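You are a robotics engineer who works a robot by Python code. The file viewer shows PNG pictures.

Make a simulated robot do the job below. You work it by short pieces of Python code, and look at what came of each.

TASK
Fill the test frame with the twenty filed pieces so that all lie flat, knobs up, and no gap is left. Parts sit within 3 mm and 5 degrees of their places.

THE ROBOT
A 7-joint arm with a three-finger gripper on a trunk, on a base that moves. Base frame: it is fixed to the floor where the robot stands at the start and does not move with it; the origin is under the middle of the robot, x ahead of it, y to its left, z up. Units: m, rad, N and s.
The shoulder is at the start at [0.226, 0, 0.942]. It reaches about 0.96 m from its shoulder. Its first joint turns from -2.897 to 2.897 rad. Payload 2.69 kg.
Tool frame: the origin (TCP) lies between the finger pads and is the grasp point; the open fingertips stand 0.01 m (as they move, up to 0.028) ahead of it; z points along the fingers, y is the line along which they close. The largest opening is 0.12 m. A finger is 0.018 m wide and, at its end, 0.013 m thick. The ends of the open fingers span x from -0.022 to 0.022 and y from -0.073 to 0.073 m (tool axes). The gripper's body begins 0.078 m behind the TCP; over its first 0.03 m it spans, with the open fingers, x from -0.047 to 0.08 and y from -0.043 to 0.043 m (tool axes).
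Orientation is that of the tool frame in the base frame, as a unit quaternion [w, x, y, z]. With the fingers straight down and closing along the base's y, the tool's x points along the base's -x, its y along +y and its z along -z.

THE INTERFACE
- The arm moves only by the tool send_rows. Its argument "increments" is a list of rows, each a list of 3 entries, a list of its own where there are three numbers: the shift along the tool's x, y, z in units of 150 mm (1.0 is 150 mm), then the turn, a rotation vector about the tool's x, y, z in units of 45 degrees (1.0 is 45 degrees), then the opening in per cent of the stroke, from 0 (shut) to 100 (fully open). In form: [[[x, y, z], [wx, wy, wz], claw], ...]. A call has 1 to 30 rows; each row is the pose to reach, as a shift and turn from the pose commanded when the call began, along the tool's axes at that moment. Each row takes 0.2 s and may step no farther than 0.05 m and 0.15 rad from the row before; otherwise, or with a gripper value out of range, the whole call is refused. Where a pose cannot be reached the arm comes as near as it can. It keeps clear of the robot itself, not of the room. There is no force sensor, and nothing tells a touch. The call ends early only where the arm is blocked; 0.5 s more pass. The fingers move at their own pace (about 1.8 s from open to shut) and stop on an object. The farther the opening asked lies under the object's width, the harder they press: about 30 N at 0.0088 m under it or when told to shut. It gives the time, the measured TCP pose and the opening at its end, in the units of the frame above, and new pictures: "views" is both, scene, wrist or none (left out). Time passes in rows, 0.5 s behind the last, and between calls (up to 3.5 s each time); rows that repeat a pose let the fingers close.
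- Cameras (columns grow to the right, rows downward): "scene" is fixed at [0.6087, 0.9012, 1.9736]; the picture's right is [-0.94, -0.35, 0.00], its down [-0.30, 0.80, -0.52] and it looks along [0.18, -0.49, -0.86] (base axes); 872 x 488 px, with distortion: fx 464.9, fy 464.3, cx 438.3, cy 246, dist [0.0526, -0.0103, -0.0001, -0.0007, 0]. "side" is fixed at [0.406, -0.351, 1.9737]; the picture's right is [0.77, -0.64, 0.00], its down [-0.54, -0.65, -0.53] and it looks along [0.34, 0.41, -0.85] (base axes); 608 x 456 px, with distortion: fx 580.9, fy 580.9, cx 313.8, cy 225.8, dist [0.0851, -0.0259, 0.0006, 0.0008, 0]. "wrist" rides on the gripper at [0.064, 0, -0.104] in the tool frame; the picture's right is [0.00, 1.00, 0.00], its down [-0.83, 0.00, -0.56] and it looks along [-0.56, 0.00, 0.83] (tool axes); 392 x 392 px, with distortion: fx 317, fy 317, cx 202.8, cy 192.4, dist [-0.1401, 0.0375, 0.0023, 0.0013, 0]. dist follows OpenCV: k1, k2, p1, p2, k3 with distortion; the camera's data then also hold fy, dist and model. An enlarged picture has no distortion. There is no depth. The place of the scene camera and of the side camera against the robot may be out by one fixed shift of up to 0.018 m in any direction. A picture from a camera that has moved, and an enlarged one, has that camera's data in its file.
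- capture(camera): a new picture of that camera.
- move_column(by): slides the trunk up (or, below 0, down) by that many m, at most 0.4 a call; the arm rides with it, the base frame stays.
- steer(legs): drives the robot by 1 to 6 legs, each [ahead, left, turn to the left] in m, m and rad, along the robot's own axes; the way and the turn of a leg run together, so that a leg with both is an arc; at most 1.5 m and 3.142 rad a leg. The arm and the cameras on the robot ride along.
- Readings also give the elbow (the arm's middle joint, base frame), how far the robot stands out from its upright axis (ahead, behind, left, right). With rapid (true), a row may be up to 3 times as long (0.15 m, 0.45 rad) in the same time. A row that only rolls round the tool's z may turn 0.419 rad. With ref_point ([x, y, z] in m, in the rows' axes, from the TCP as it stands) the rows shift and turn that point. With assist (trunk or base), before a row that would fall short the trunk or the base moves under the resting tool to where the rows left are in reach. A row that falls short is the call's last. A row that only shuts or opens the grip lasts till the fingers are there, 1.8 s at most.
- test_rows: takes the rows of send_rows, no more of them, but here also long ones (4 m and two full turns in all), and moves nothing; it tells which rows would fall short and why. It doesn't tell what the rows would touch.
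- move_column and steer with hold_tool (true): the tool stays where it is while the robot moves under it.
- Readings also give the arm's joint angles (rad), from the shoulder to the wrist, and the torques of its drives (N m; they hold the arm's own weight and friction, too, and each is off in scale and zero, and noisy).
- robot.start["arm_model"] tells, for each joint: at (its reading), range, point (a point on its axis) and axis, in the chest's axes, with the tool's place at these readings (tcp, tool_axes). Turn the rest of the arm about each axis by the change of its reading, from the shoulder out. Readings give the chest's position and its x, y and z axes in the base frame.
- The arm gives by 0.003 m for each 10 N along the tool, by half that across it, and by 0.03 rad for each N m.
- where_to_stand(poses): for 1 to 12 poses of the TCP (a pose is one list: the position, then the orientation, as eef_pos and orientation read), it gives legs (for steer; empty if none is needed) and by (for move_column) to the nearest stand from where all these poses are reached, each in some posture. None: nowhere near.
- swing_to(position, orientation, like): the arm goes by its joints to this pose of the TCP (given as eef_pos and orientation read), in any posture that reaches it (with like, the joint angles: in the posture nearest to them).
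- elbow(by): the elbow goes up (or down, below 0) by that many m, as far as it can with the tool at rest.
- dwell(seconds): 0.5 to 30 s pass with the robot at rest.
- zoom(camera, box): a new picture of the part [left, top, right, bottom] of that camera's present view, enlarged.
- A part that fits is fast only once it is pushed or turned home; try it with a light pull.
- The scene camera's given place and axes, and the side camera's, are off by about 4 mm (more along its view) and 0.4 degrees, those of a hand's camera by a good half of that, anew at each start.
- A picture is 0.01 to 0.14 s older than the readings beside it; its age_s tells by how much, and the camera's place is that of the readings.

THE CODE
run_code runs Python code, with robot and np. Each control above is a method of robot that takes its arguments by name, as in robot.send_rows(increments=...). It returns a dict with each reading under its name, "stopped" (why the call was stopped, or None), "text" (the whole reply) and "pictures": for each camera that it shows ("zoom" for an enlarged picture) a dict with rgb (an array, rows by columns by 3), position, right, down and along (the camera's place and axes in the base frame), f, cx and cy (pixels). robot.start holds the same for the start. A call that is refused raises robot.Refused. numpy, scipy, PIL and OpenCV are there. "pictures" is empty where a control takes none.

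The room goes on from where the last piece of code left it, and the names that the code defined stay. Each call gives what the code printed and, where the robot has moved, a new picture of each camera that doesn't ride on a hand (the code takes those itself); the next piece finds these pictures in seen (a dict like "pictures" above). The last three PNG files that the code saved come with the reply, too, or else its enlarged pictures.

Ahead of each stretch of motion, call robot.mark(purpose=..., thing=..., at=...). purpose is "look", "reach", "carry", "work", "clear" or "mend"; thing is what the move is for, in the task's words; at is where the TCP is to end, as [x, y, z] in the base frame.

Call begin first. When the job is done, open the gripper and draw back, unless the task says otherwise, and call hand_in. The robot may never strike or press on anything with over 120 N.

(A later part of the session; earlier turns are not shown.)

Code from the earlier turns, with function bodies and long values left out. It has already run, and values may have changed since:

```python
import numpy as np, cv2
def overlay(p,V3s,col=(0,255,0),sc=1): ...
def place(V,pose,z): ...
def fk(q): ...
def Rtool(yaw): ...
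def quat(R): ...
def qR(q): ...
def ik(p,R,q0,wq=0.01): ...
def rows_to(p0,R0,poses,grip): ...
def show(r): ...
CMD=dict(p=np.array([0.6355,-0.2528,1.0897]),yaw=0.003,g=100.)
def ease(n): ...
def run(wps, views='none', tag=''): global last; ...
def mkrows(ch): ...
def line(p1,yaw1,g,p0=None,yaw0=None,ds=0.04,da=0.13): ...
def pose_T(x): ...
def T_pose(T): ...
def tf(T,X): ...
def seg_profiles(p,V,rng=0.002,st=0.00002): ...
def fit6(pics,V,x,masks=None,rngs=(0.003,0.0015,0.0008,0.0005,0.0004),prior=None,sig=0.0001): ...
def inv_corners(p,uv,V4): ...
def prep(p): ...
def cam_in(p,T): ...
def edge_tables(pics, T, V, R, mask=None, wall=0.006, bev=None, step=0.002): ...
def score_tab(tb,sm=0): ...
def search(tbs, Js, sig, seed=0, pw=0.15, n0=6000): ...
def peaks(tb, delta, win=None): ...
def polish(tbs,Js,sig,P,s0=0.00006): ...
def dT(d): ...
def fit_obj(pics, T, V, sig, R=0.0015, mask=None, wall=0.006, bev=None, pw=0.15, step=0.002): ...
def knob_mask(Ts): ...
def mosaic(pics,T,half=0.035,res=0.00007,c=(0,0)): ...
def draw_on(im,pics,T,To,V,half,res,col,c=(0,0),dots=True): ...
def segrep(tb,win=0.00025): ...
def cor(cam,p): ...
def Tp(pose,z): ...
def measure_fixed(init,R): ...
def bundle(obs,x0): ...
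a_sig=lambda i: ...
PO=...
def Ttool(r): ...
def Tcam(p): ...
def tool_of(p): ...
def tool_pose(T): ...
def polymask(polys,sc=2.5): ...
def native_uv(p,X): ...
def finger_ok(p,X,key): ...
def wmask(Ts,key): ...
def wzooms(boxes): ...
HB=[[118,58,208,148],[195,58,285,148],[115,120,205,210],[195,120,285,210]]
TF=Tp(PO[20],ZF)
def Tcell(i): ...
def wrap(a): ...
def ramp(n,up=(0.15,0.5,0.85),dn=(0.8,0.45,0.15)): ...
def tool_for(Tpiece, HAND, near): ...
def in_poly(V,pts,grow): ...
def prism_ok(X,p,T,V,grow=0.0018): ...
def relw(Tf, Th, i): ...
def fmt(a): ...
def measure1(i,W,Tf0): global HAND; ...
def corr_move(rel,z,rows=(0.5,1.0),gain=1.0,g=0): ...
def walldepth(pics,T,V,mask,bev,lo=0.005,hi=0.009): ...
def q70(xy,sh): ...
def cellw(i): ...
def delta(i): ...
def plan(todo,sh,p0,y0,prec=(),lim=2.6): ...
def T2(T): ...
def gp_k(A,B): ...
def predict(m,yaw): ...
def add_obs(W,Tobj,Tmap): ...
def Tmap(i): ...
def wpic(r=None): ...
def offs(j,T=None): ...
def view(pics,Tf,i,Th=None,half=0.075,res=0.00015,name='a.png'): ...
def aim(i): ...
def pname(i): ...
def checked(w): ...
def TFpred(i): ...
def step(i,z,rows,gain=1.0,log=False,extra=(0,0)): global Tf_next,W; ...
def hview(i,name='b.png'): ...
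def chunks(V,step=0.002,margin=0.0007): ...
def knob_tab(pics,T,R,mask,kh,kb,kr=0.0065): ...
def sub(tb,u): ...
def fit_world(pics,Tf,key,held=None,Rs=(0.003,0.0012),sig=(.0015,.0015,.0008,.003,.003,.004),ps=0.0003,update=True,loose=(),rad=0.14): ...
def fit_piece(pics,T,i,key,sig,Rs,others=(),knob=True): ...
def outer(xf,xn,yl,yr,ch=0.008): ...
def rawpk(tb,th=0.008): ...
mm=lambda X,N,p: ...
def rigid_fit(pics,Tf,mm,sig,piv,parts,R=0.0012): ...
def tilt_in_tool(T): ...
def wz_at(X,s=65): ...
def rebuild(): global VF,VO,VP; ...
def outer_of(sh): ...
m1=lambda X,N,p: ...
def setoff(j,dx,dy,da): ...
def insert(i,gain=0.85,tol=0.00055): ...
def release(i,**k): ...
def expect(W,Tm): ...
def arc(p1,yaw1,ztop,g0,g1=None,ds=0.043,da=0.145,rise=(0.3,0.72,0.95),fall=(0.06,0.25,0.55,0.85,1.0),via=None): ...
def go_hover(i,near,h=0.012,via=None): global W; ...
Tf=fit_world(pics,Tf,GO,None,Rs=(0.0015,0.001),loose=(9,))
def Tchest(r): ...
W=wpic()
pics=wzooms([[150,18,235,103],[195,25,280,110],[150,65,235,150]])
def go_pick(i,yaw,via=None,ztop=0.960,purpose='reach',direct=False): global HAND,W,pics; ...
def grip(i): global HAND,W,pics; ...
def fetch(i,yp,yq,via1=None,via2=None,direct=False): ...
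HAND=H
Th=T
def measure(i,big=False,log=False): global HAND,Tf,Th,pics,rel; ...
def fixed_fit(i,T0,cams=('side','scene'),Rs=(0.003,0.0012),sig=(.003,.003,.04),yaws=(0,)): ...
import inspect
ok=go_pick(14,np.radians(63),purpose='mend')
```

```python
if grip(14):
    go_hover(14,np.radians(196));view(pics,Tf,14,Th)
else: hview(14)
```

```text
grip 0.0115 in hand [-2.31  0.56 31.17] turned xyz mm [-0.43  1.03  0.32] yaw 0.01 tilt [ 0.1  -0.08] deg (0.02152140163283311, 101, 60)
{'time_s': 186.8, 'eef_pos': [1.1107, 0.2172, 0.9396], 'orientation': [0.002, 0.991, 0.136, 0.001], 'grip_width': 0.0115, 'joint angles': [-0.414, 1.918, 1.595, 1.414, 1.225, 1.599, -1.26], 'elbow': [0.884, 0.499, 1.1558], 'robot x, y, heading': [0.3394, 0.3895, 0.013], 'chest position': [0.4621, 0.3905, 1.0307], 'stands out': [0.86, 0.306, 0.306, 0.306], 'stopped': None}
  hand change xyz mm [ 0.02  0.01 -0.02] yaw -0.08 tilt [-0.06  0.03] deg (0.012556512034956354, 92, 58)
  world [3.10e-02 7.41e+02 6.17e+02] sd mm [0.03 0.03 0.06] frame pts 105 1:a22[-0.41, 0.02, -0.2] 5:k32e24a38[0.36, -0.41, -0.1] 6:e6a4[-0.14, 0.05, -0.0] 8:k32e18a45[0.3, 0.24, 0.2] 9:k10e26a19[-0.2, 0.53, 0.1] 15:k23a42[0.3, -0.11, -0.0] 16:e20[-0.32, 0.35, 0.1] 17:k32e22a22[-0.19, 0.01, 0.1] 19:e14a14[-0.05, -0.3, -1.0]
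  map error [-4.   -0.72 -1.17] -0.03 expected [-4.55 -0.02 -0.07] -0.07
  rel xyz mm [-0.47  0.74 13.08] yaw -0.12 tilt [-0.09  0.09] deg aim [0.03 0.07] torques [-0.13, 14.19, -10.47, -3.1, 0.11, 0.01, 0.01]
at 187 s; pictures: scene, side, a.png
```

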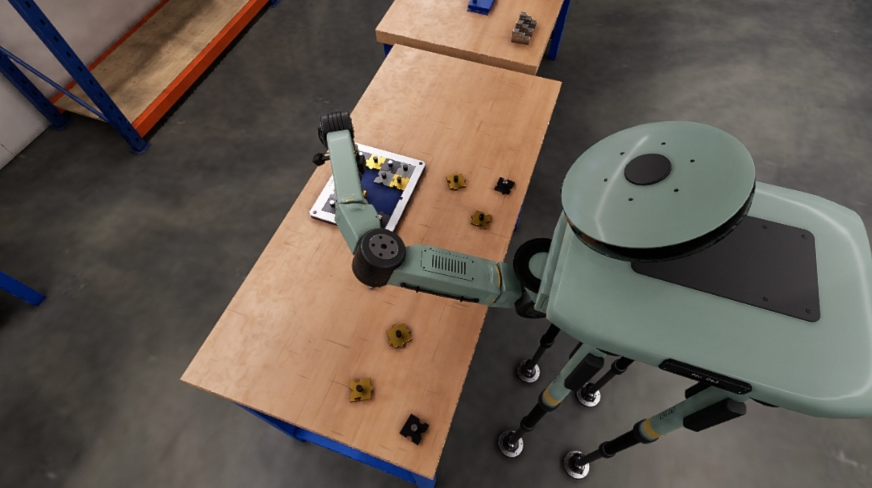

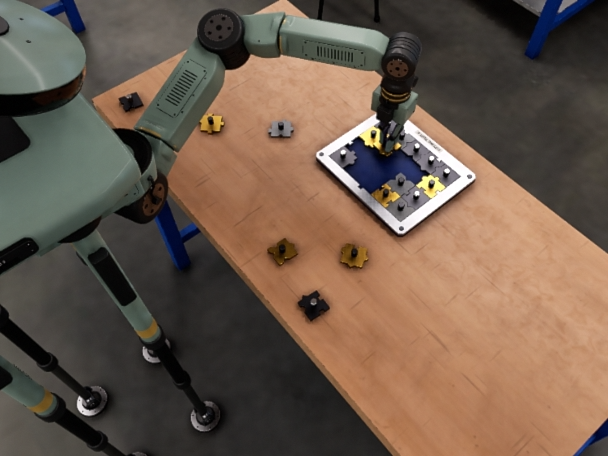

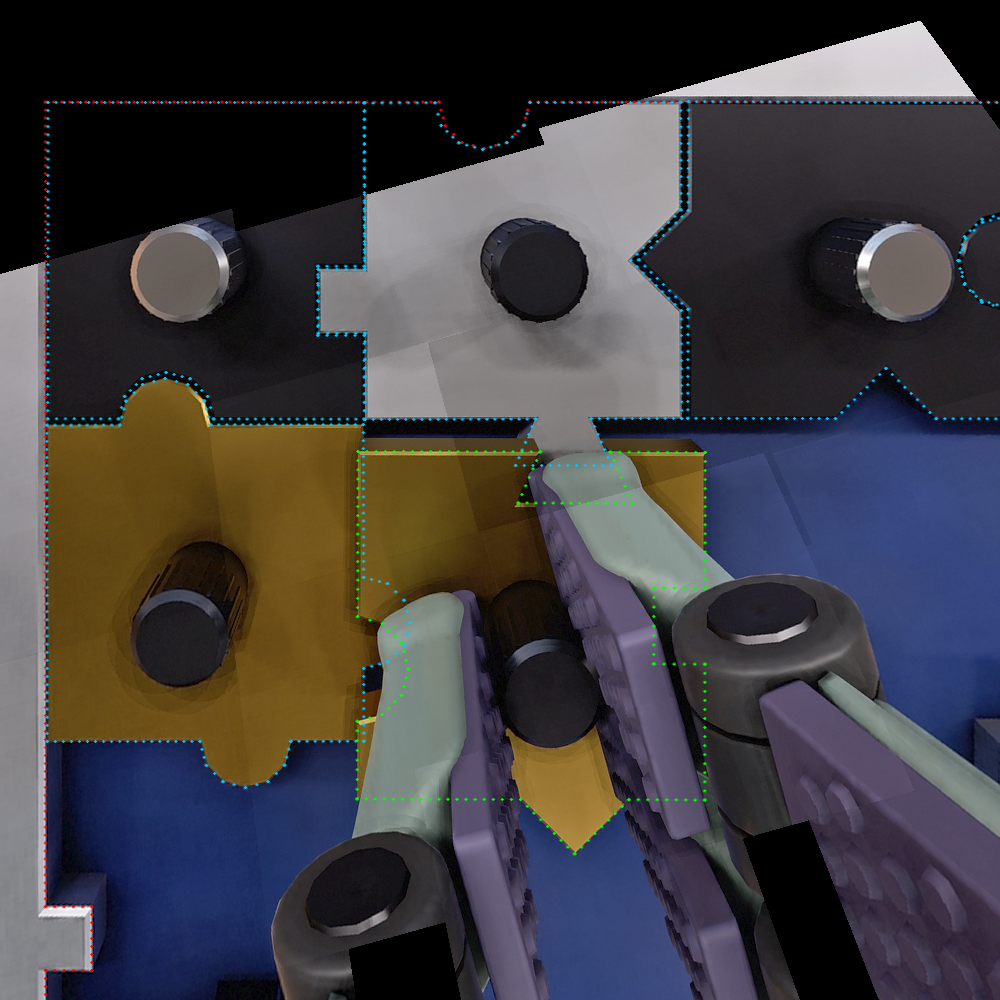

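```python
print(insert(14,gain=0.85))
```

```text
hand change xyz mm [ 0.   -0.    0.01] yaw 0.01 tilt [-0.02  0.  ] deg (0.013172772278023881, 92, 59)
  world [3.00e-02 6.98e+02 5.03e+02] sd mm [0.03 0.03 0.06] frame pts 97 1:a11[-0.47, -0.09, -0.2] 5:k32e24a34[0.38, -0.37, -0.1] 8:k32a45[0.3, 0.26, 0.2] 9:e25a10[-0.23, 0.45, 0.1] 15:k25a43[0.32, -0.07, -0.1] 16:e19[-0.37, 0.1, 0.0] 17:k32e22a22[-0.09, 0.06, 0.2] 19:e8a10[-0.11, -0.15, -0.9]
  rel xyz mm [0.32 0.03 0.22] yaw -0.13 tilt [-0.1   0.14] deg aim [0.06 0.09] torques [-0.33, 14.41, -10.33, -3.02, 0.08, -0.02, -0.12]
  asked [  0.43  -0.56 -11.68] got [  0.79  -0.7  -12.86]
  world [2.70e-02 8.15e+02 5.80e+02] sd mm [0.03 0.03 0.05] frame pts 99 1:a12[-0.54, -0.2, -0.2] 5:k32e24a34[0.38, -0.4, -0.1] 8:k32a63[0.31, 0.24, 0.2] 9:e10a10[-0.27, 0.34, -0.0] 14:k32e15a29[0.43, 0.02, 0.2] 15:k24a43[0.33, -0.07, -0.0] 16:e9[-0.39, 0.38, 0.0] 17:k32e15a32[-0.08, 0.08, 0.2] 19:e11a10[-0.09, -0.15, -0.6]
  free xyz mm [ 0.41  0.03 -0.08] yaw 0.15 tilt [ 0.08 -0.08] deg (0.01460443657268161, 125, 76)
  kept [0.42, 0.03, 0.2] (0.015603463087054481, 125, 76)
True
at 189 s; pictures: scene, side, a.png
```

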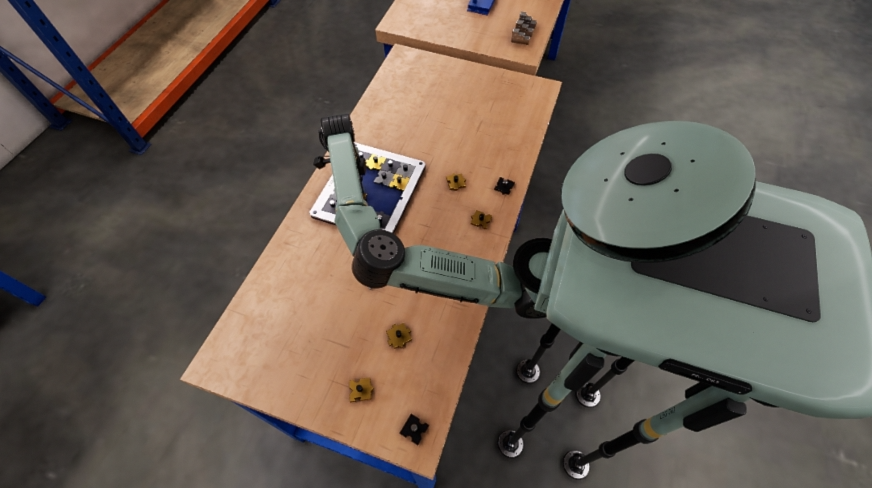

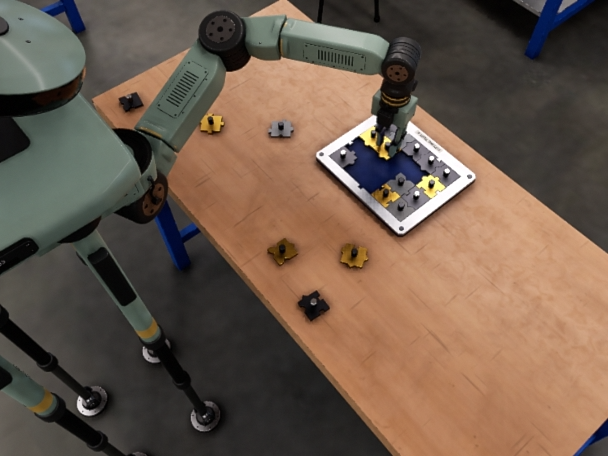

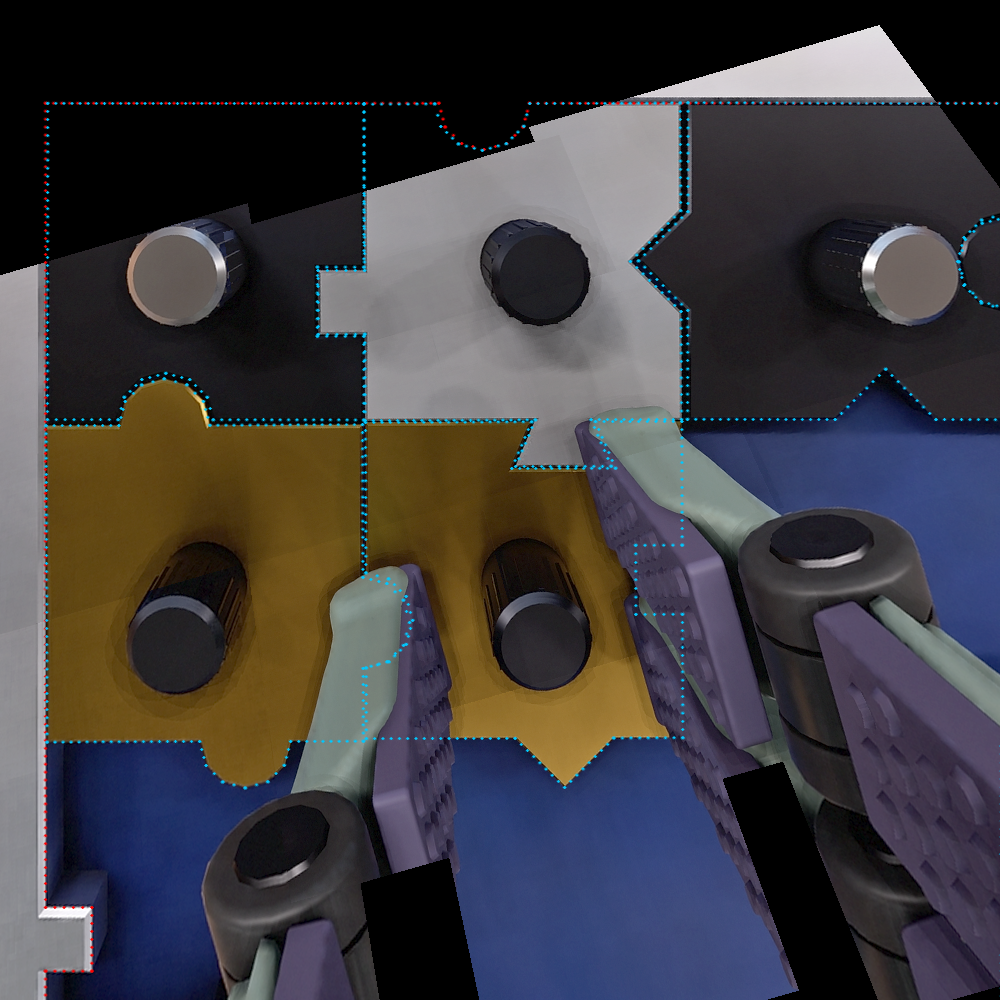

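```python
UG=np.array([-0.0019,0.0004,0.0309])
print(fetch(2,200,172))
```

```text
{'time_s': 193.0, 'eef_pos': [0.8725, 0.7044, 0.9192], 'orientation': [0.001, 0.985, 0.173, -0.003], 'grip_width': 0.0264, 'joint angles': [-1.789, 1.794, 1.389, 1.963, 1.29, 1.653, -0.543], 'elbow': [0.5148, 0.7423, 1.1163], 'robot x, y, heading': [0.3394, 0.3895, 0.013], 'chest position': [0.4619, 0.3906, 1.031], 'stands out': [0.627, 0.306, 0.414, 0.306], 'stopped': None}
  map error [-3.28  1.2   0.01] -0.18 expected [-3.73  0.39  0.89] -0.14
  knob off middle [ 0.69 -0.61  0.88] (0.018625029310023477, 133, 82)
  grip 0.0117 in hand [-1.97  0.53 31.77] turned xyz mm [-0.86 -0.63  0.02] yaw 0.64 tilt [0.05 0.06] deg (0.014452007625900019, 99, 59)
{'time_s': 198.8, 'eef_pos': [1.1135, 0.1208, 0.9395], 'orientation': [0.004, 0.998, -0.07, 0.0], 'grip_width': 0.0117, 'joint angles': [-0.164, 1.885, 1.616, 1.227, 1.257, 1.628, -0.911], 'elbow': [0.9068, 0.4193, 1.1441], 'robot x, y, heading': [0.3394, 0.3895, 0.013], 'chest position': [0.4628, 0.3906, 1.0326], 'stands out': [0.861, 0.306, 0.306, 0.326], 'stopped': None}
  hand change xyz mm [ 0.02 -0.02  0.02] yaw 0.14 tilt [-0.01 -0.08] deg (0.020911163459551723, 97, 59)
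  world [3.20e-02 7.89e+02 6.56e+02] sd mm [0.04 0.04 0.07] frame pts 93 1:k10a19[-0.55, -0.15, -0.3] 4:a4[-0.36, -0.17, -0.8] 5:k32e23a44[0.39, -0.43, -0.1] 6:k32a44[-0.28, -0.11, 0.3] 8:a45[0.42, 0.14, 0.1] 9:k15e4a9[-0.47, 0.48, -0.0] 13:a9[-0.32, -0.02, 0.3] 14:k26e52a24[0.45, 0.02, 0.1] 18:k32a44[-0.13, -0.1, -0.6] 19:k32a36[-0.05, -0.11, -1.5]
  map error [-5.34  0.39 -1.15] -0.22 expected [-4.67  0.66 -0.6 ] -0.06
  rel xyz mm [ 0.59  0.46 12.57] yaw 0.30 tilt [-0.3  -0.34] deg aim [-0.16  0.11] torques [-0.53, 16.26, -9.9, -2.56, 0.05, 0.0, -0.06]
True
at 199 s; pictures: scene, side, a.png
```

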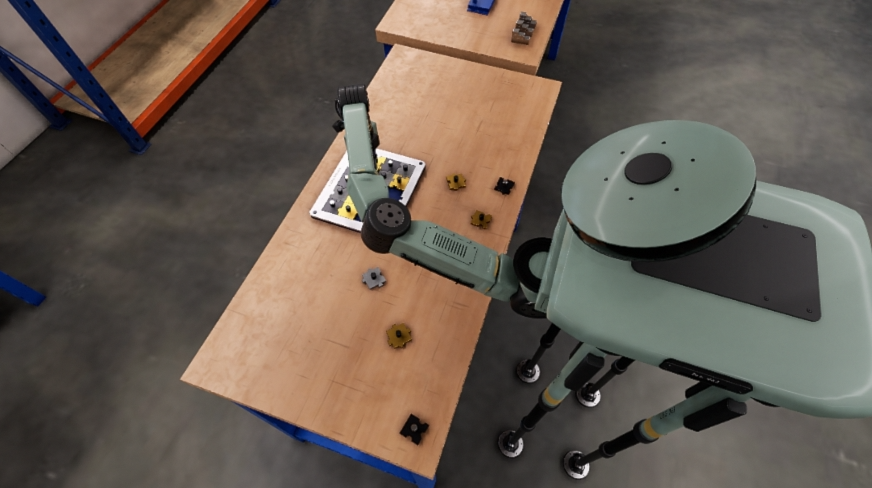

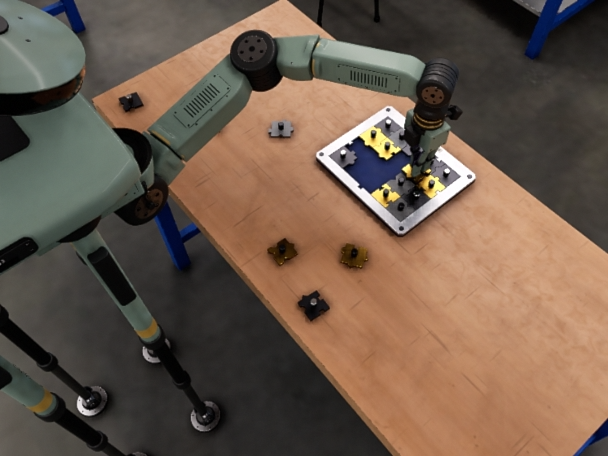

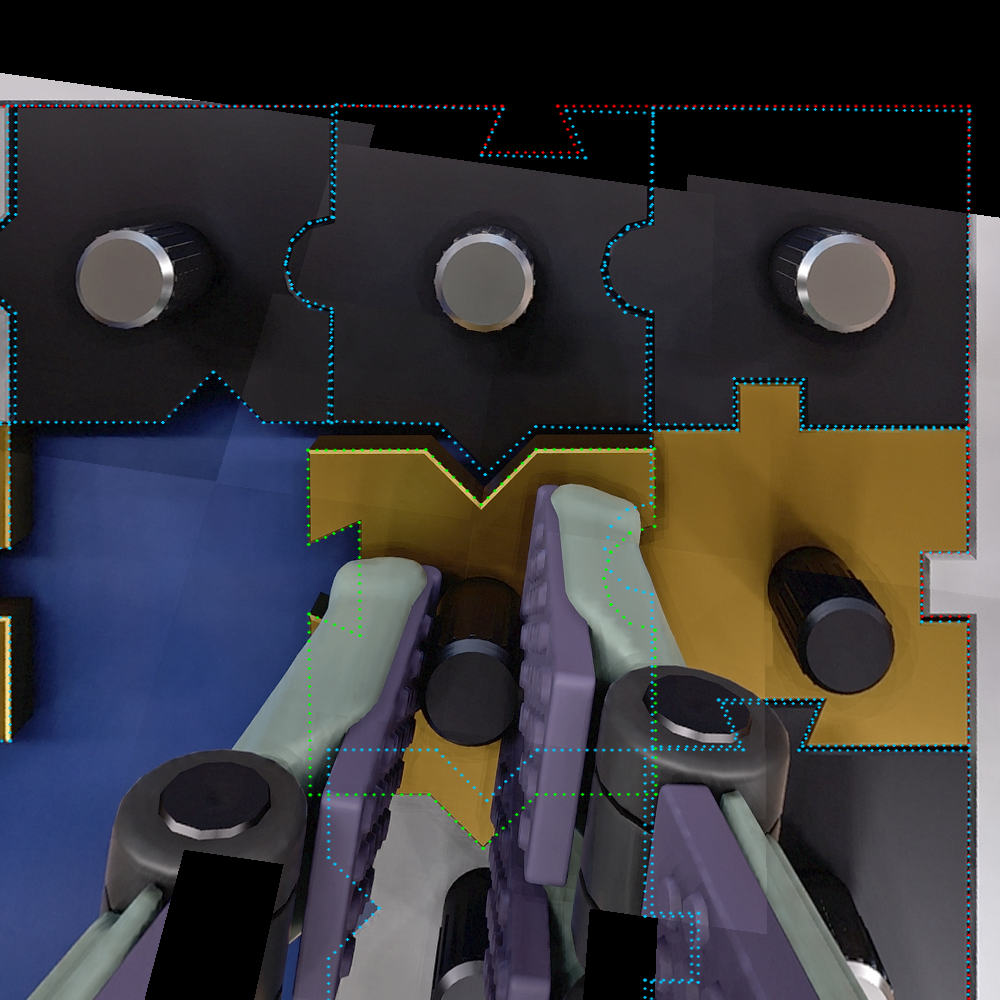

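```python
print(insert(2,gain=0.85))
```

```text
hand change xyz mm [ 0.02 -0.02 -0.02] yaw 0.05 tilt [-0.06 -0.12] deg (0.02066237777624941, 97, 59)
  world [3.20e-02 7.21e+02 5.83e+02] sd mm [0.04 0.04 0.07] frame pts 85 1:k9a18[-0.6, -0.16, -0.3] 5:k32e24a42[0.39, -0.45, -0.2] 6:k32a44[-0.19, -0.24, -0.0] 8:a37[0.42, 0.09, 0.1] 9:k10e9[-0.48, 0.51, -0.1] 14:k16e52a16[0.53, -0.01, -0.0] 18:k32a43[-0.16, -0.1, -0.6] 19:k32a36[0.08, -0.22, -1.2]
  rel xyz mm [ 0.05 -0.01  0.69] yaw -0.19 tilt [-0.35 -0.41] deg aim [-0.12  0.08] torques [-0.74, 15.83, -9.83, -2.45, 0.02, -0.03, -0.04]
  asked [ -0.63  -0.3  -11.17] got [ -0.54  -0.47 -11.87]
  world [3.10e-02 8.58e+02 6.61e+02] sd mm [0.04 0.04 0.06] frame pts 68 1:a5[-0.55, -0.17, -0.3] 2:k32e7a42[-0.33, -0.2, -0.3] 5:k32e24a42[0.38, -0.46, -0.2] 6:k20a35[-0.15, -0.26, -0.0] 8:a35[0.41, 0.1, 0.1] 9:k22e18a15[-0.47, 0.46, -0.0] 14:k16e52a15[0.48, -0.02, 0.0] 18:k32a43[-0.12, -0.1, -0.6] 19:k32a59[0.1, -0.22, -1.1]
  free xyz mm [-0.33 -0.25  0.  ] yaw -0.19 tilt [-0.18 -0.01] deg (0.020359560597451056, 136, 81)
  kept [-0.33, -0.23, -0.2] (0.021175000737656036, 137, 81)
True
at 201 s; pictures: scene, side, a.png
```

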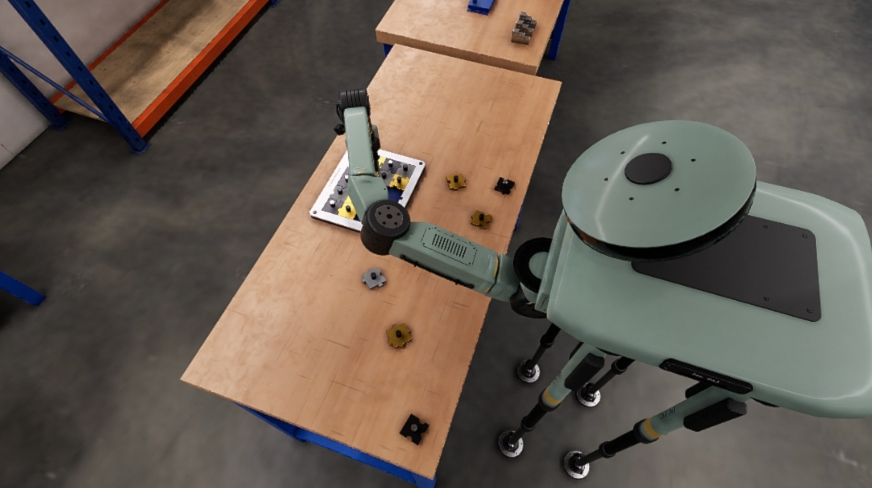

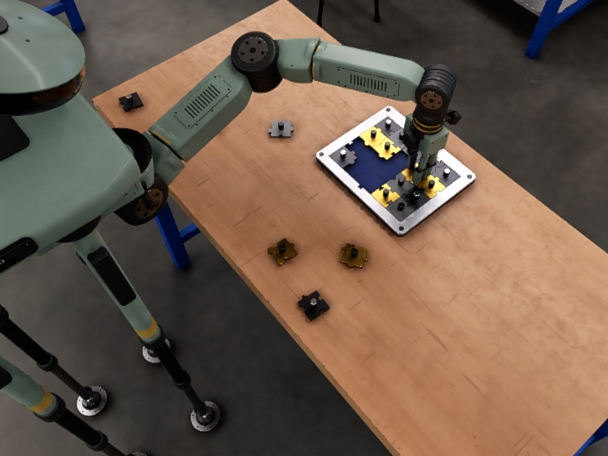

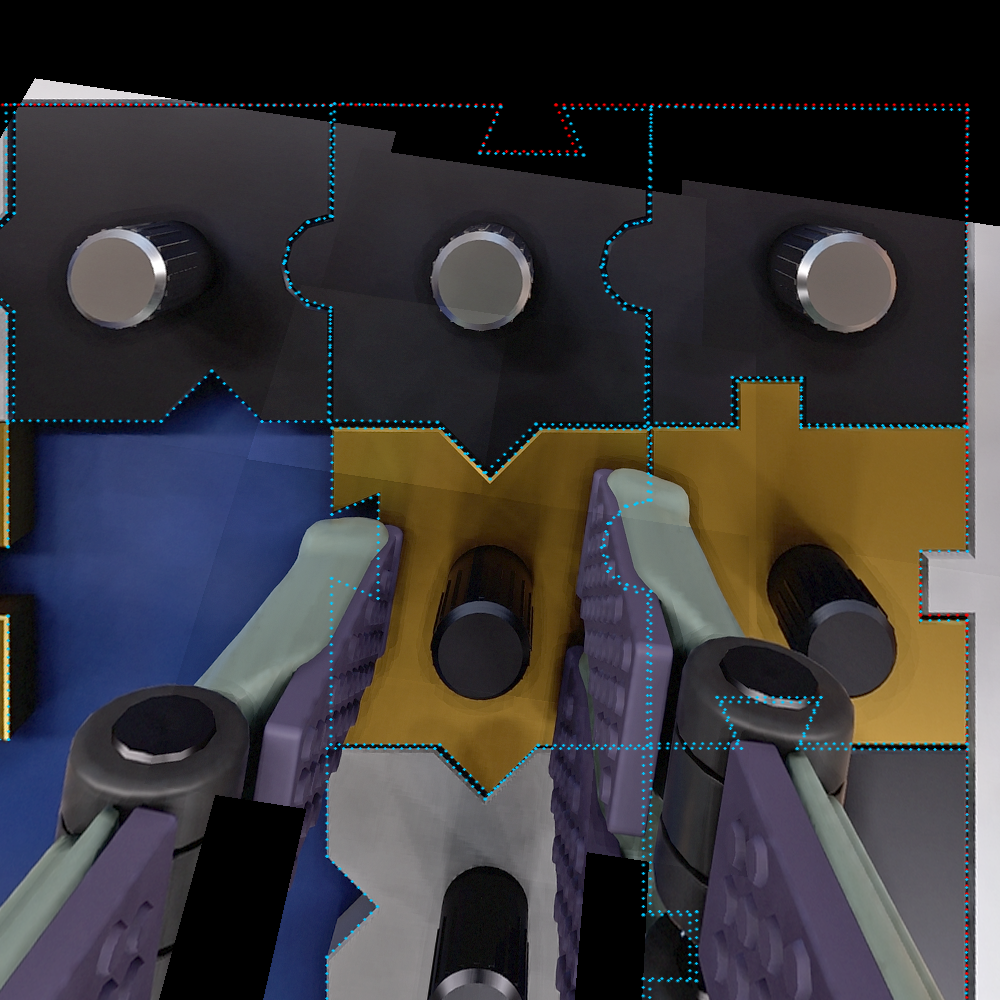

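```python
print(fetch(12,174,-1))
```

```text
{'time_s': 204.3, 'eef_pos': [0.7217, 0.02, 0.9171], 'orientation': [0.003, 0.999, -0.053, -0.001], 'grip_width': 0.026, 'joint angles': [0.073, 1.897, 1.414, 2.091, 1.213, 1.536, -2.066], 'elbow': [0.8969, 0.3389, 1.1497], 'robot x, y, heading': [0.3394, 0.3895, 0.013], 'chest position': [0.4609, 0.3911, 1.0294], 'stands out': [0.638, 0.306, 0.306, 0.424], 'stopped': None}
  map error [-5.11  1.45 -0.69] -0.05 expected [-5.46  0.7  -2.29] -0.14
  knob off middle [ 0.28 -0.78 -1.6 ] (0.015767978777524068, 133, 75)
  grip 0.0113 in hand [-2.2   0.54 31.66] turned xyz mm [-0.61 -0.93 -2.35] yaw 0.08 tilt [-0.03 -0.02] deg (0.013975962188896114, 104, 66)
{'time_s': 211.5, 'eef_pos': [1.0635, 0.2636, 0.9401], 'orientation': [-0.001, 0.009, 1.0, -0.001], 'grip_width': 0.0113, 'joint angles': [-0.59, 1.78, 1.396, 1.658, 1.342, 1.723, 2.07], 'elbow': [0.8689, 0.5628, 1.1128], 'robot x, y, heading': [0.3394, 0.3895, 0.013], 'chest position': [0.4612, 0.3913, 1.032], 'stands out': [0.776, 0.306, 0.306, 0.306], 'stopped': None}
  free height fit is better (0.030660067544974835, 61, 69) (0.02226502130745376, 113, 68)
  hand change xyz mm [-0.02 -0.19 -5.52] yaw -1.07 tilt [-0.61  0.21] deg (0.02226502130745376, 113, 68)
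  world [3.10e-02 3.26e+02 2.72e+02] sd mm [0.15 0.05 0.13] frame pts 19 2:e21[-0.2, -0.15, -0.3] 5:e24a4[0.23, -0.41, -0.1] 8:a6[0.31, 0.28, 0.2] 14:k9e47[0.3, 0.14, 0.1] 15:a11[0.27, -0.13, 0.0] 16:k32e35[-0.49, 0.41, 0.1] 17:k25a8[0.24, 0.07, -0.1]
  map error [-0.08 -0.11 -0.91] -0.01 expected [ 0.36 -0.12 -0.52] -0.09
  rel xyz mm [0.32 0.24 6.87] yaw -1.15 tilt [ 0.19 -0.04] deg aim [-0.08  0.12] torques [-0.87, 12.45, -10.52, -2.14, 0.27, -0.05, -0.04]
True
at 212 s; pictures: scene, side, a.png
```

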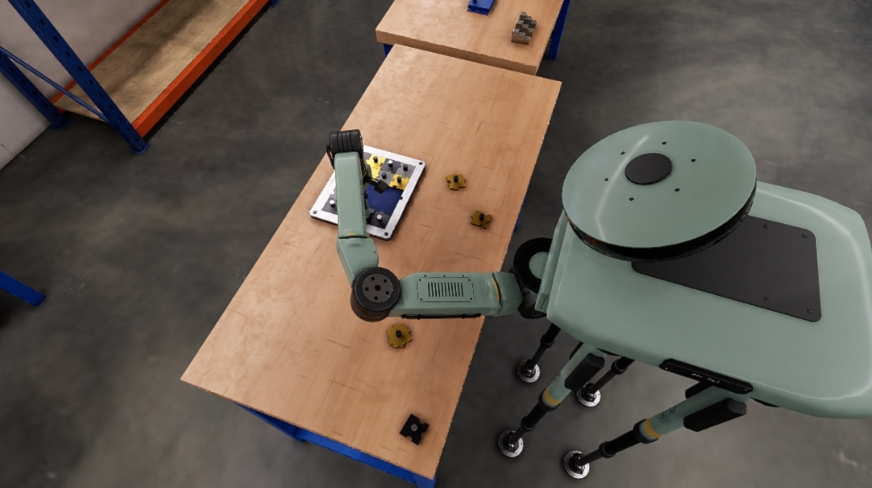

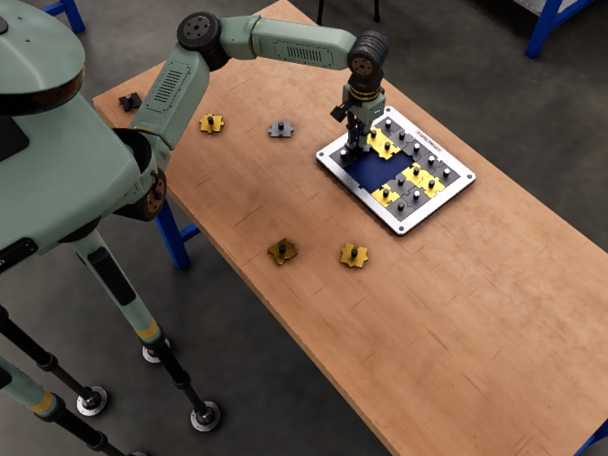

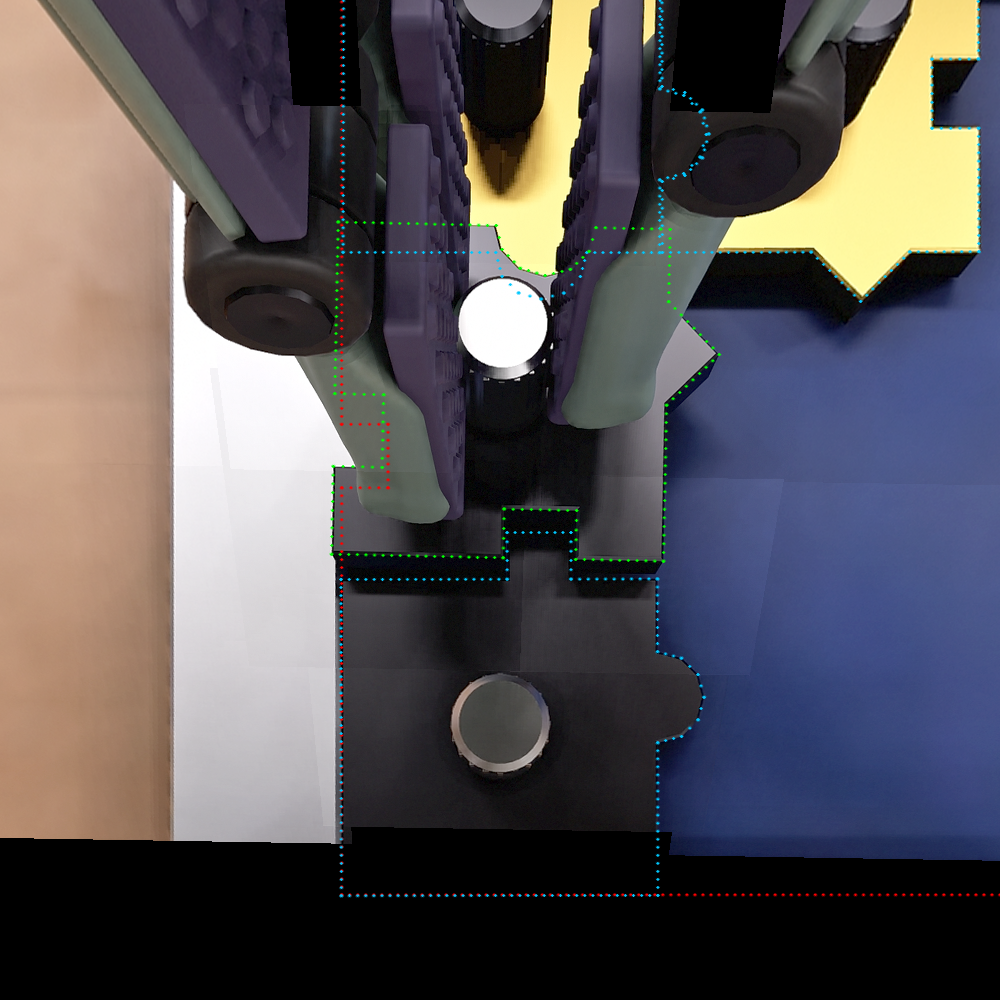

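```python
step(12,0.0012,(0.05,0.3,0.65,1.0),gain=0.9);view(pics,Tf,12,Th)
```

```text
hand change xyz mm [ 0.   -0.01  0.01] yaw 0.00 tilt [ 0.01 -0.01] deg (0.023037762098147962, 111, 68)
  world [2.90e-02 3.14e+02 2.37e+02] sd mm [0.16 0.05 0.12] frame pts 19 2:e8[-0.33, -0.21, -0.2] 5:e24a5[0.27, -0.41, 0.0] 8:a7[0.32, 0.21, 0.3] 14:k9e45[0.29, 0.12, 0.1] 15:a6[0.34, -0.07, -0.0] 16:k32e17[-0.43, 0.17, -0.3] 17:k28a6[0.29, -0.04, 0.1]
  rel xyz mm [ 0.23 -0.16  0.48] yaw -0.13 tilt [ 0.22 -0.  ] deg aim [-0.04  0.04] torques [-0.43, 12.8, -10.77, -1.93, 0.08, 0.08, -0.01]
  asked [-0.35 -0.11 -5.67] got [-0.09 -0.4  -6.39]
at 213 s; pictures: scene, side, a.png
```

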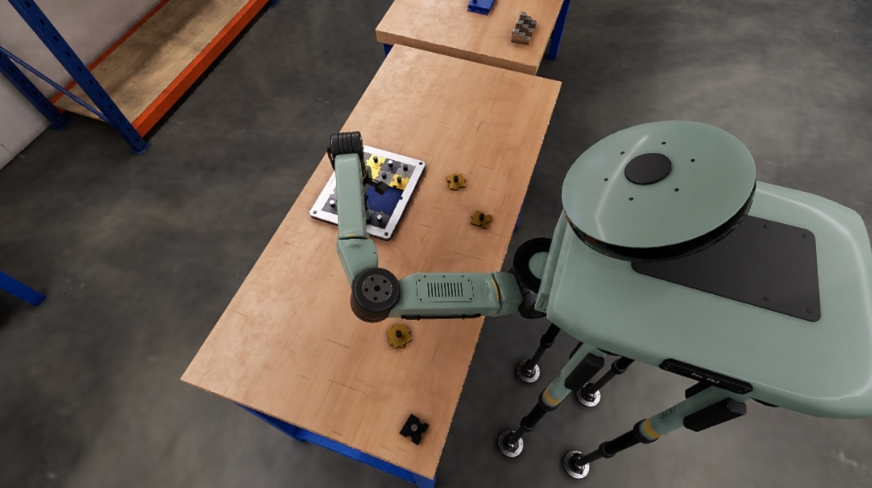

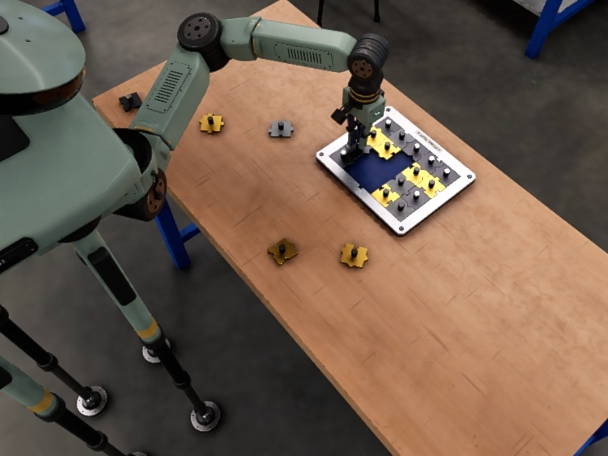

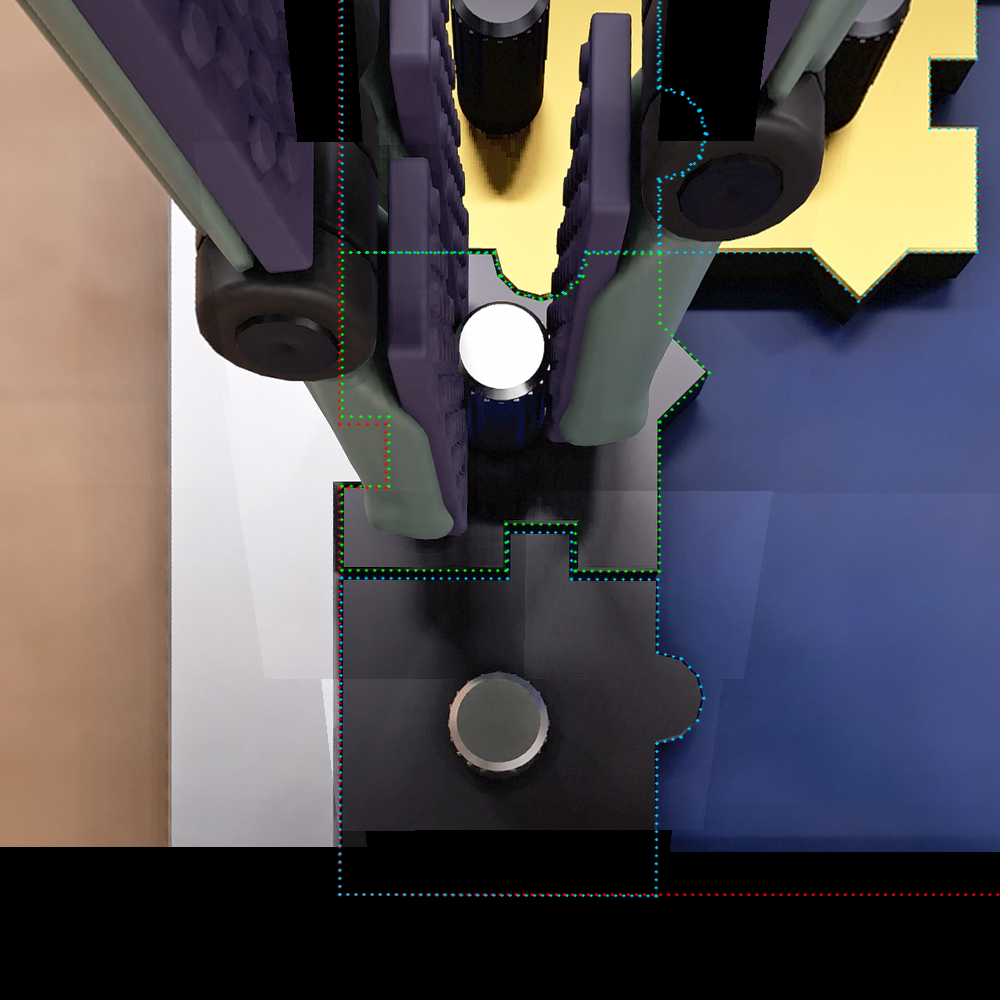

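```python
release(12,gain=0.5);view(pics,Tf,12)
for i in [7,0,10,3,11]:
    print(i,np.round(PO[i],4))
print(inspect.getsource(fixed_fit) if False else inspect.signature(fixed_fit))
```

```text
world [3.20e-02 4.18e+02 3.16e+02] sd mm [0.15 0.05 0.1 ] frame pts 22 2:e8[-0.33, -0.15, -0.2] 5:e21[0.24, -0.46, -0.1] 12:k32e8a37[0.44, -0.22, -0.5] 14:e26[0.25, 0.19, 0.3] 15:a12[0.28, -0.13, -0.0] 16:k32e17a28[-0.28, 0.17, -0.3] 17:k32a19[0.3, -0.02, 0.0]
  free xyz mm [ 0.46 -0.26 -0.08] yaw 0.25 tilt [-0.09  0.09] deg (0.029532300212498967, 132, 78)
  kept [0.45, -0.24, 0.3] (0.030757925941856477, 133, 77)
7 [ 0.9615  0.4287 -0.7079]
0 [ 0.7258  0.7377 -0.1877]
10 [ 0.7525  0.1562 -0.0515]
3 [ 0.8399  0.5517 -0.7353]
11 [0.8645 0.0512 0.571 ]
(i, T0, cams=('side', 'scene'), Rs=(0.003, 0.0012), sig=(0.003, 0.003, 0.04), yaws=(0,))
at 213 s; pictures: scene, side, a.png
```

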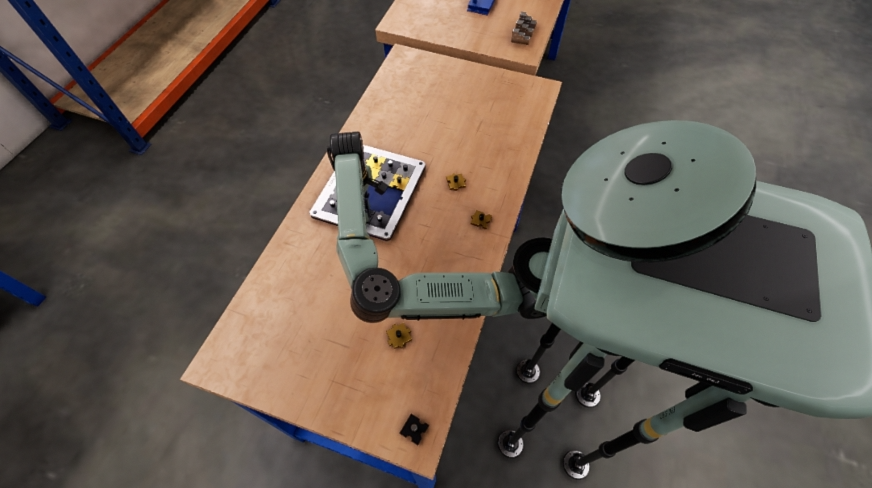

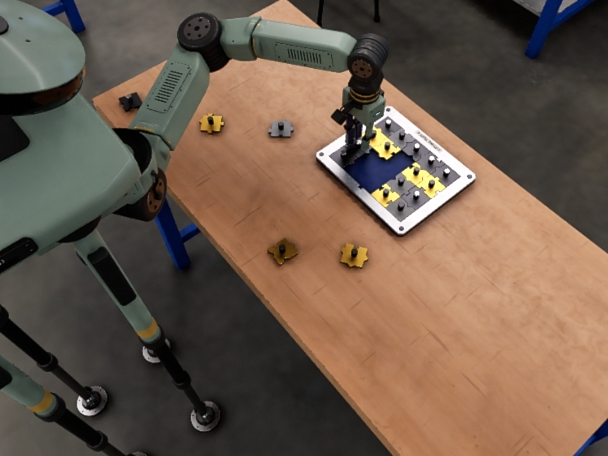

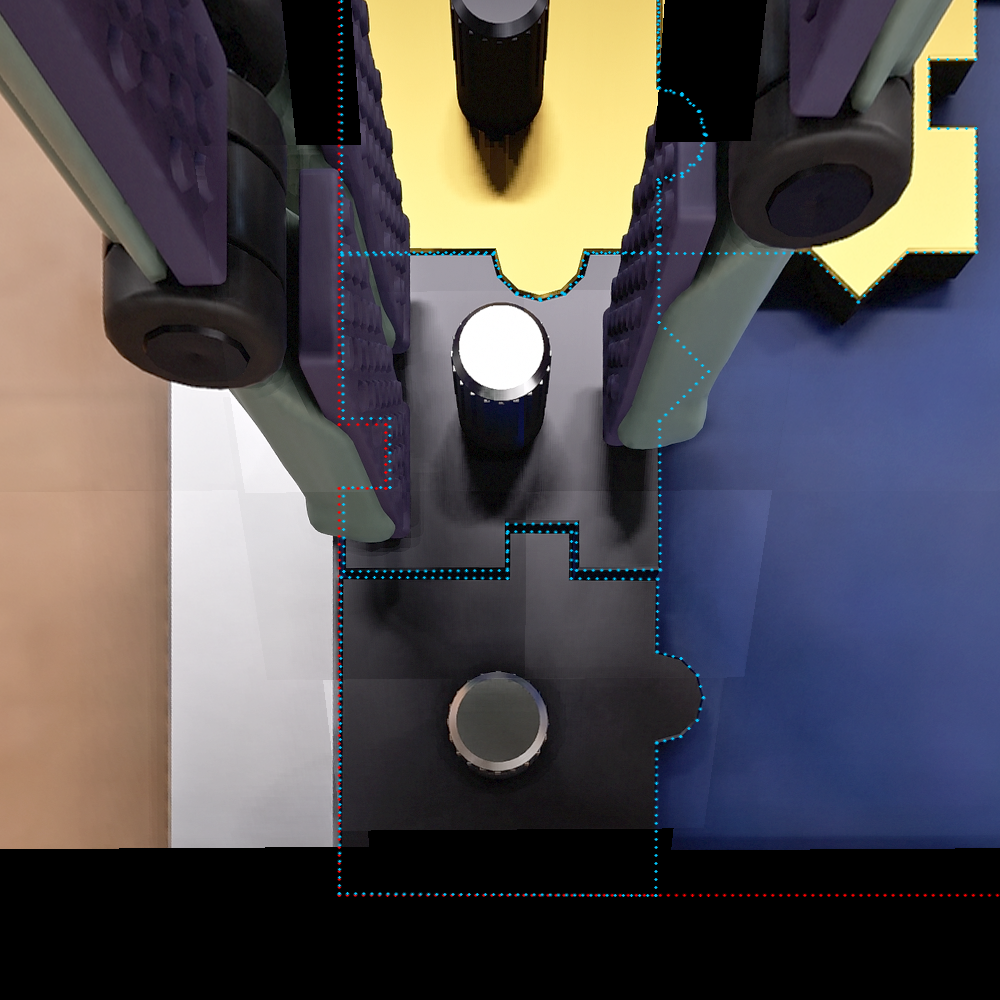

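```python
def lift(i):
    global W,pics,HAND
    p=CMD['p'].copy();y=CMD['yaw'];Tt=TF@Tcell(i)
    robot.mark(purpose='carry',thing=pname(i),at=(Tt[:3,3]+[0,0,0.031]).round(4).tolist())
    r=run([(p+[0,0,0.005],y,0),(p+[0,0,0.018],y,0)],views='wrist',tag='lift%d'%i);W=wpic(r)
    if r['grip_width']<0.009: raise RuntimeError('piece lost at lift')
    pics=wzooms(HB);T0=tool_of(W)@HAND
    Th,Cv,st=fit_piece(pics,T0,i,0,[.0004,.0004,.00008,.003,.003,.02],(0.003,0.0012,0.0008),[])
    T2_,Cv2,st2=fit_piece(pics,T0,i,0,[.001,.001,.003,.01,.01,.04],(0.004,0.0015,0.001,0.0008),[])
    if st2[1]>st[1]*1.12 and np.linalg.norm(T2_[:3,3]-Th[:3,3])>0.0003: print('  free height fit is better',st,st2);Th,st=T2_,st2
    print('  lifted: width',r['grip_width'],'hand change',fmt(T_pose(np.linalg.inv(T0)@Th)),st)
    HAND=np.linalg.inv(tool_of(W))@Th
    return HAND[2,3]<0.0375 and st[0]<0.05 and st[1]>70
def fetch2(i,yp,yq):
    if not go_pick(i,np.radians(yp)):
        print('CHECK REACH');hview(i);return False
    if not grip(i):
        print('CHECK GRIP');hview(i);return False
    if not lift(i):
        print('CHECK LIFT');hview(i);return False
    go_hover(i,np.radians(yq));view(pics,Tf,i,Th);return True
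print(fetch2(7,0,131))
```

```text
{'time_s': 216.1, 'eef_pos': [0.961, 0.4322, 0.9171], 'orientation': [-0.001, -0.001, 1.0, -0.001], 'grip_width': 0.0269, 'joint angles': [-1.162, 1.744, 1.326, 2.098, 1.293, 1.689, 2.176], 'elbow': [0.7273, 0.7056, 1.1002], 'robot x, y, heading': [0.3394, 0.3895, 0.013], 'chest position': [0.462, 0.3909, 1.0296], 'stands out': [0.677, 0.306, 0.378, 0.306], 'stopped': None}
  map error [ 0.39 -0.76  1.  ] -0.27 expected [ 0.18  0.3  -0.39] -0.13
  knob off middle [-0.21 -1.05 -1.39] (0.023626583943595608, 135, 76)
  grip 0.0117 in hand [-1.54  0.43 30.67] turned xyz mm [-1.13  0.46 -1.16] yaw 0.84 tilt [0.08 0.02] deg (0.019606200962349992, 131, 74)
  lifted: width 0.0117 hand change xyz mm [ 0.01 -0.01  0.01] yaw 0.08 tilt [0.05 0.06] deg (0.01964739966954017, 132, 74)
{'time_s': 223.0, 'eef_pos': [1.0164, 0.1686, 0.9387], 'orientation': [0.001, 0.906, -0.422, 0.0], 'grip_width': 0.0117, 'joint angles': [-0.426, 1.887, 1.478, 1.71, 1.244, 1.613, -0.421], 'elbow': [0.8871, 0.506, 1.1461], 'robot x, y, heading': [0.3394, 0.3895, 0.013], 'chest position': [0.463, 0.3909, 1.0323], 'stands out': [0.742, 0.306, 0.306, 0.306], 'stopped': None}
  hand change xyz mm [0.01 0.01 0.09] yaw 0.03 tilt [-0.05 -0.09] deg (0.015216867256598685, 131, 74)
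  world [3.50e-02 4.57e+02 4.17e+02] sd mm [0.06 0.11 0.11] frame pts 64 4:a24[-0.4, -0.07, -0.2] 9:e23a22[-0.27, 0.37, -0.4] 12:k32e24a39[0.38, -0.22, 0.4] 13:k32a47[-0.26, 0.06, 0.3] 14:e38[0.41, 0.11, 0.1] 16:e6a28[-0.27, 0.16, -0.3] 17:a13[0.33, 0.1, 0.0]
  map error [-3.81  2.11 -0.68] 0.09 expected [-3.68  2.18 -0.65] -0.08
  rel xyz mm [ 0.1   0.1  12.12] yaw -0.14 tilt [-0.2 -0.2] deg aim [-0.08  0.02] torques [-0.53, 11.92, -10.66, -2.61, -0.01, 0.08, 0.0]
True
at 223 s; pictures: scene, side, a.png
```

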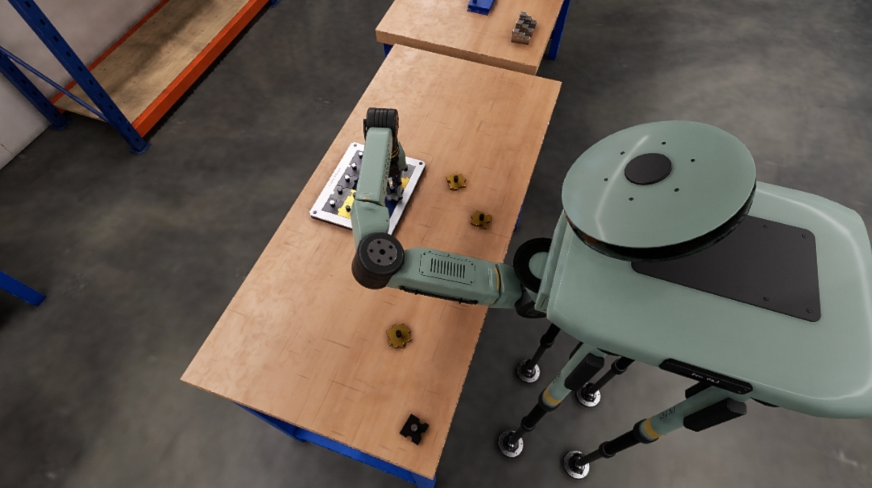

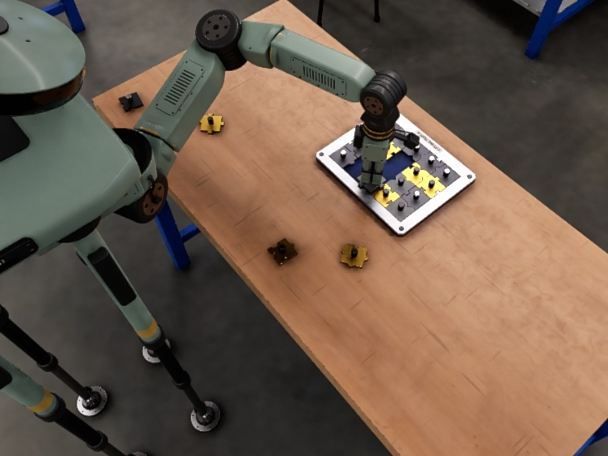

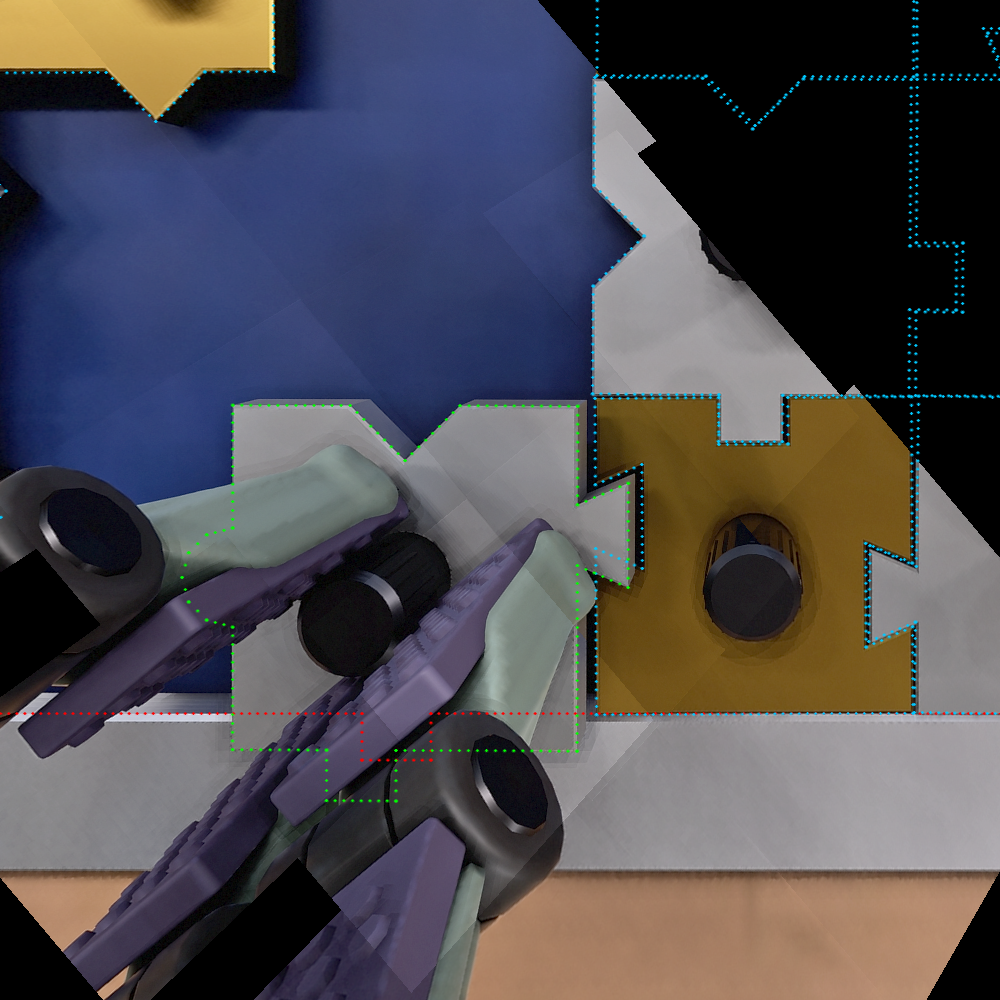

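```python
print(insert(7,gain=0.85))
```

```text
hand change xyz mm [0.04 0.08 0.03] yaw -0.34 tilt [ 0.11 -0.07] deg (0.017155298327459587, 129, 74)
  world [3.20e-02 4.24e+02 3.67e+02] sd mm [0.06 0.11 0.1 ] frame pts 54 4:a24[-0.38, -0.07, -0.3] 9:e23a21[-0.3, 0.35, -0.4] 12:k24e24a28[0.44, -0.22, 0.3] 13:k32a48[-0.23, -0.01, 0.3] 14:e33[0.48, 0.14, 0.3] 16:e7a28[-0.26, 0.16, -0.3]
  rel xyz mm [-0.34 -0.26  1.14] yaw 0.01 tilt [-0.12  0.05] deg aim [-0.07 -0.  ] torques [0.18, 12.51, -10.69, -2.45, -0.01, -0.08, -0.12]
  asked [ -0.15  -0.07 -10.72] got [ -0.44  -0.36 -10.99]
  world [2.70e-02 6.15e+02 4.70e+02] sd mm [0.04 0.1  0.07] frame pts 66 4:a25[-0.28, -0.45, -0.5] 7:k32e26a15[0.21, 0.17, -0.4] 9:k4e23a23[-0.22, 0.5, -0.2] 12:k25e24a29[0.47, -0.25, 0.2] 13:k32a65[-0.14, 0.11, 0.3] 14:e35[0.66, 0.07, 0.1] 16:a28[-0.24, 0.2, -0.4]
  free xyz mm [ 0.23  0.19 -0.04] yaw -0.44 tilt [ 0.02 -0.14] deg (0.019481674329952188, 130, 79)
  kept [0.21, 0.17, -0.4] (0.018445865501477688, 127, 79)
True
at 225 s; pictures: scene, side, a.png
```

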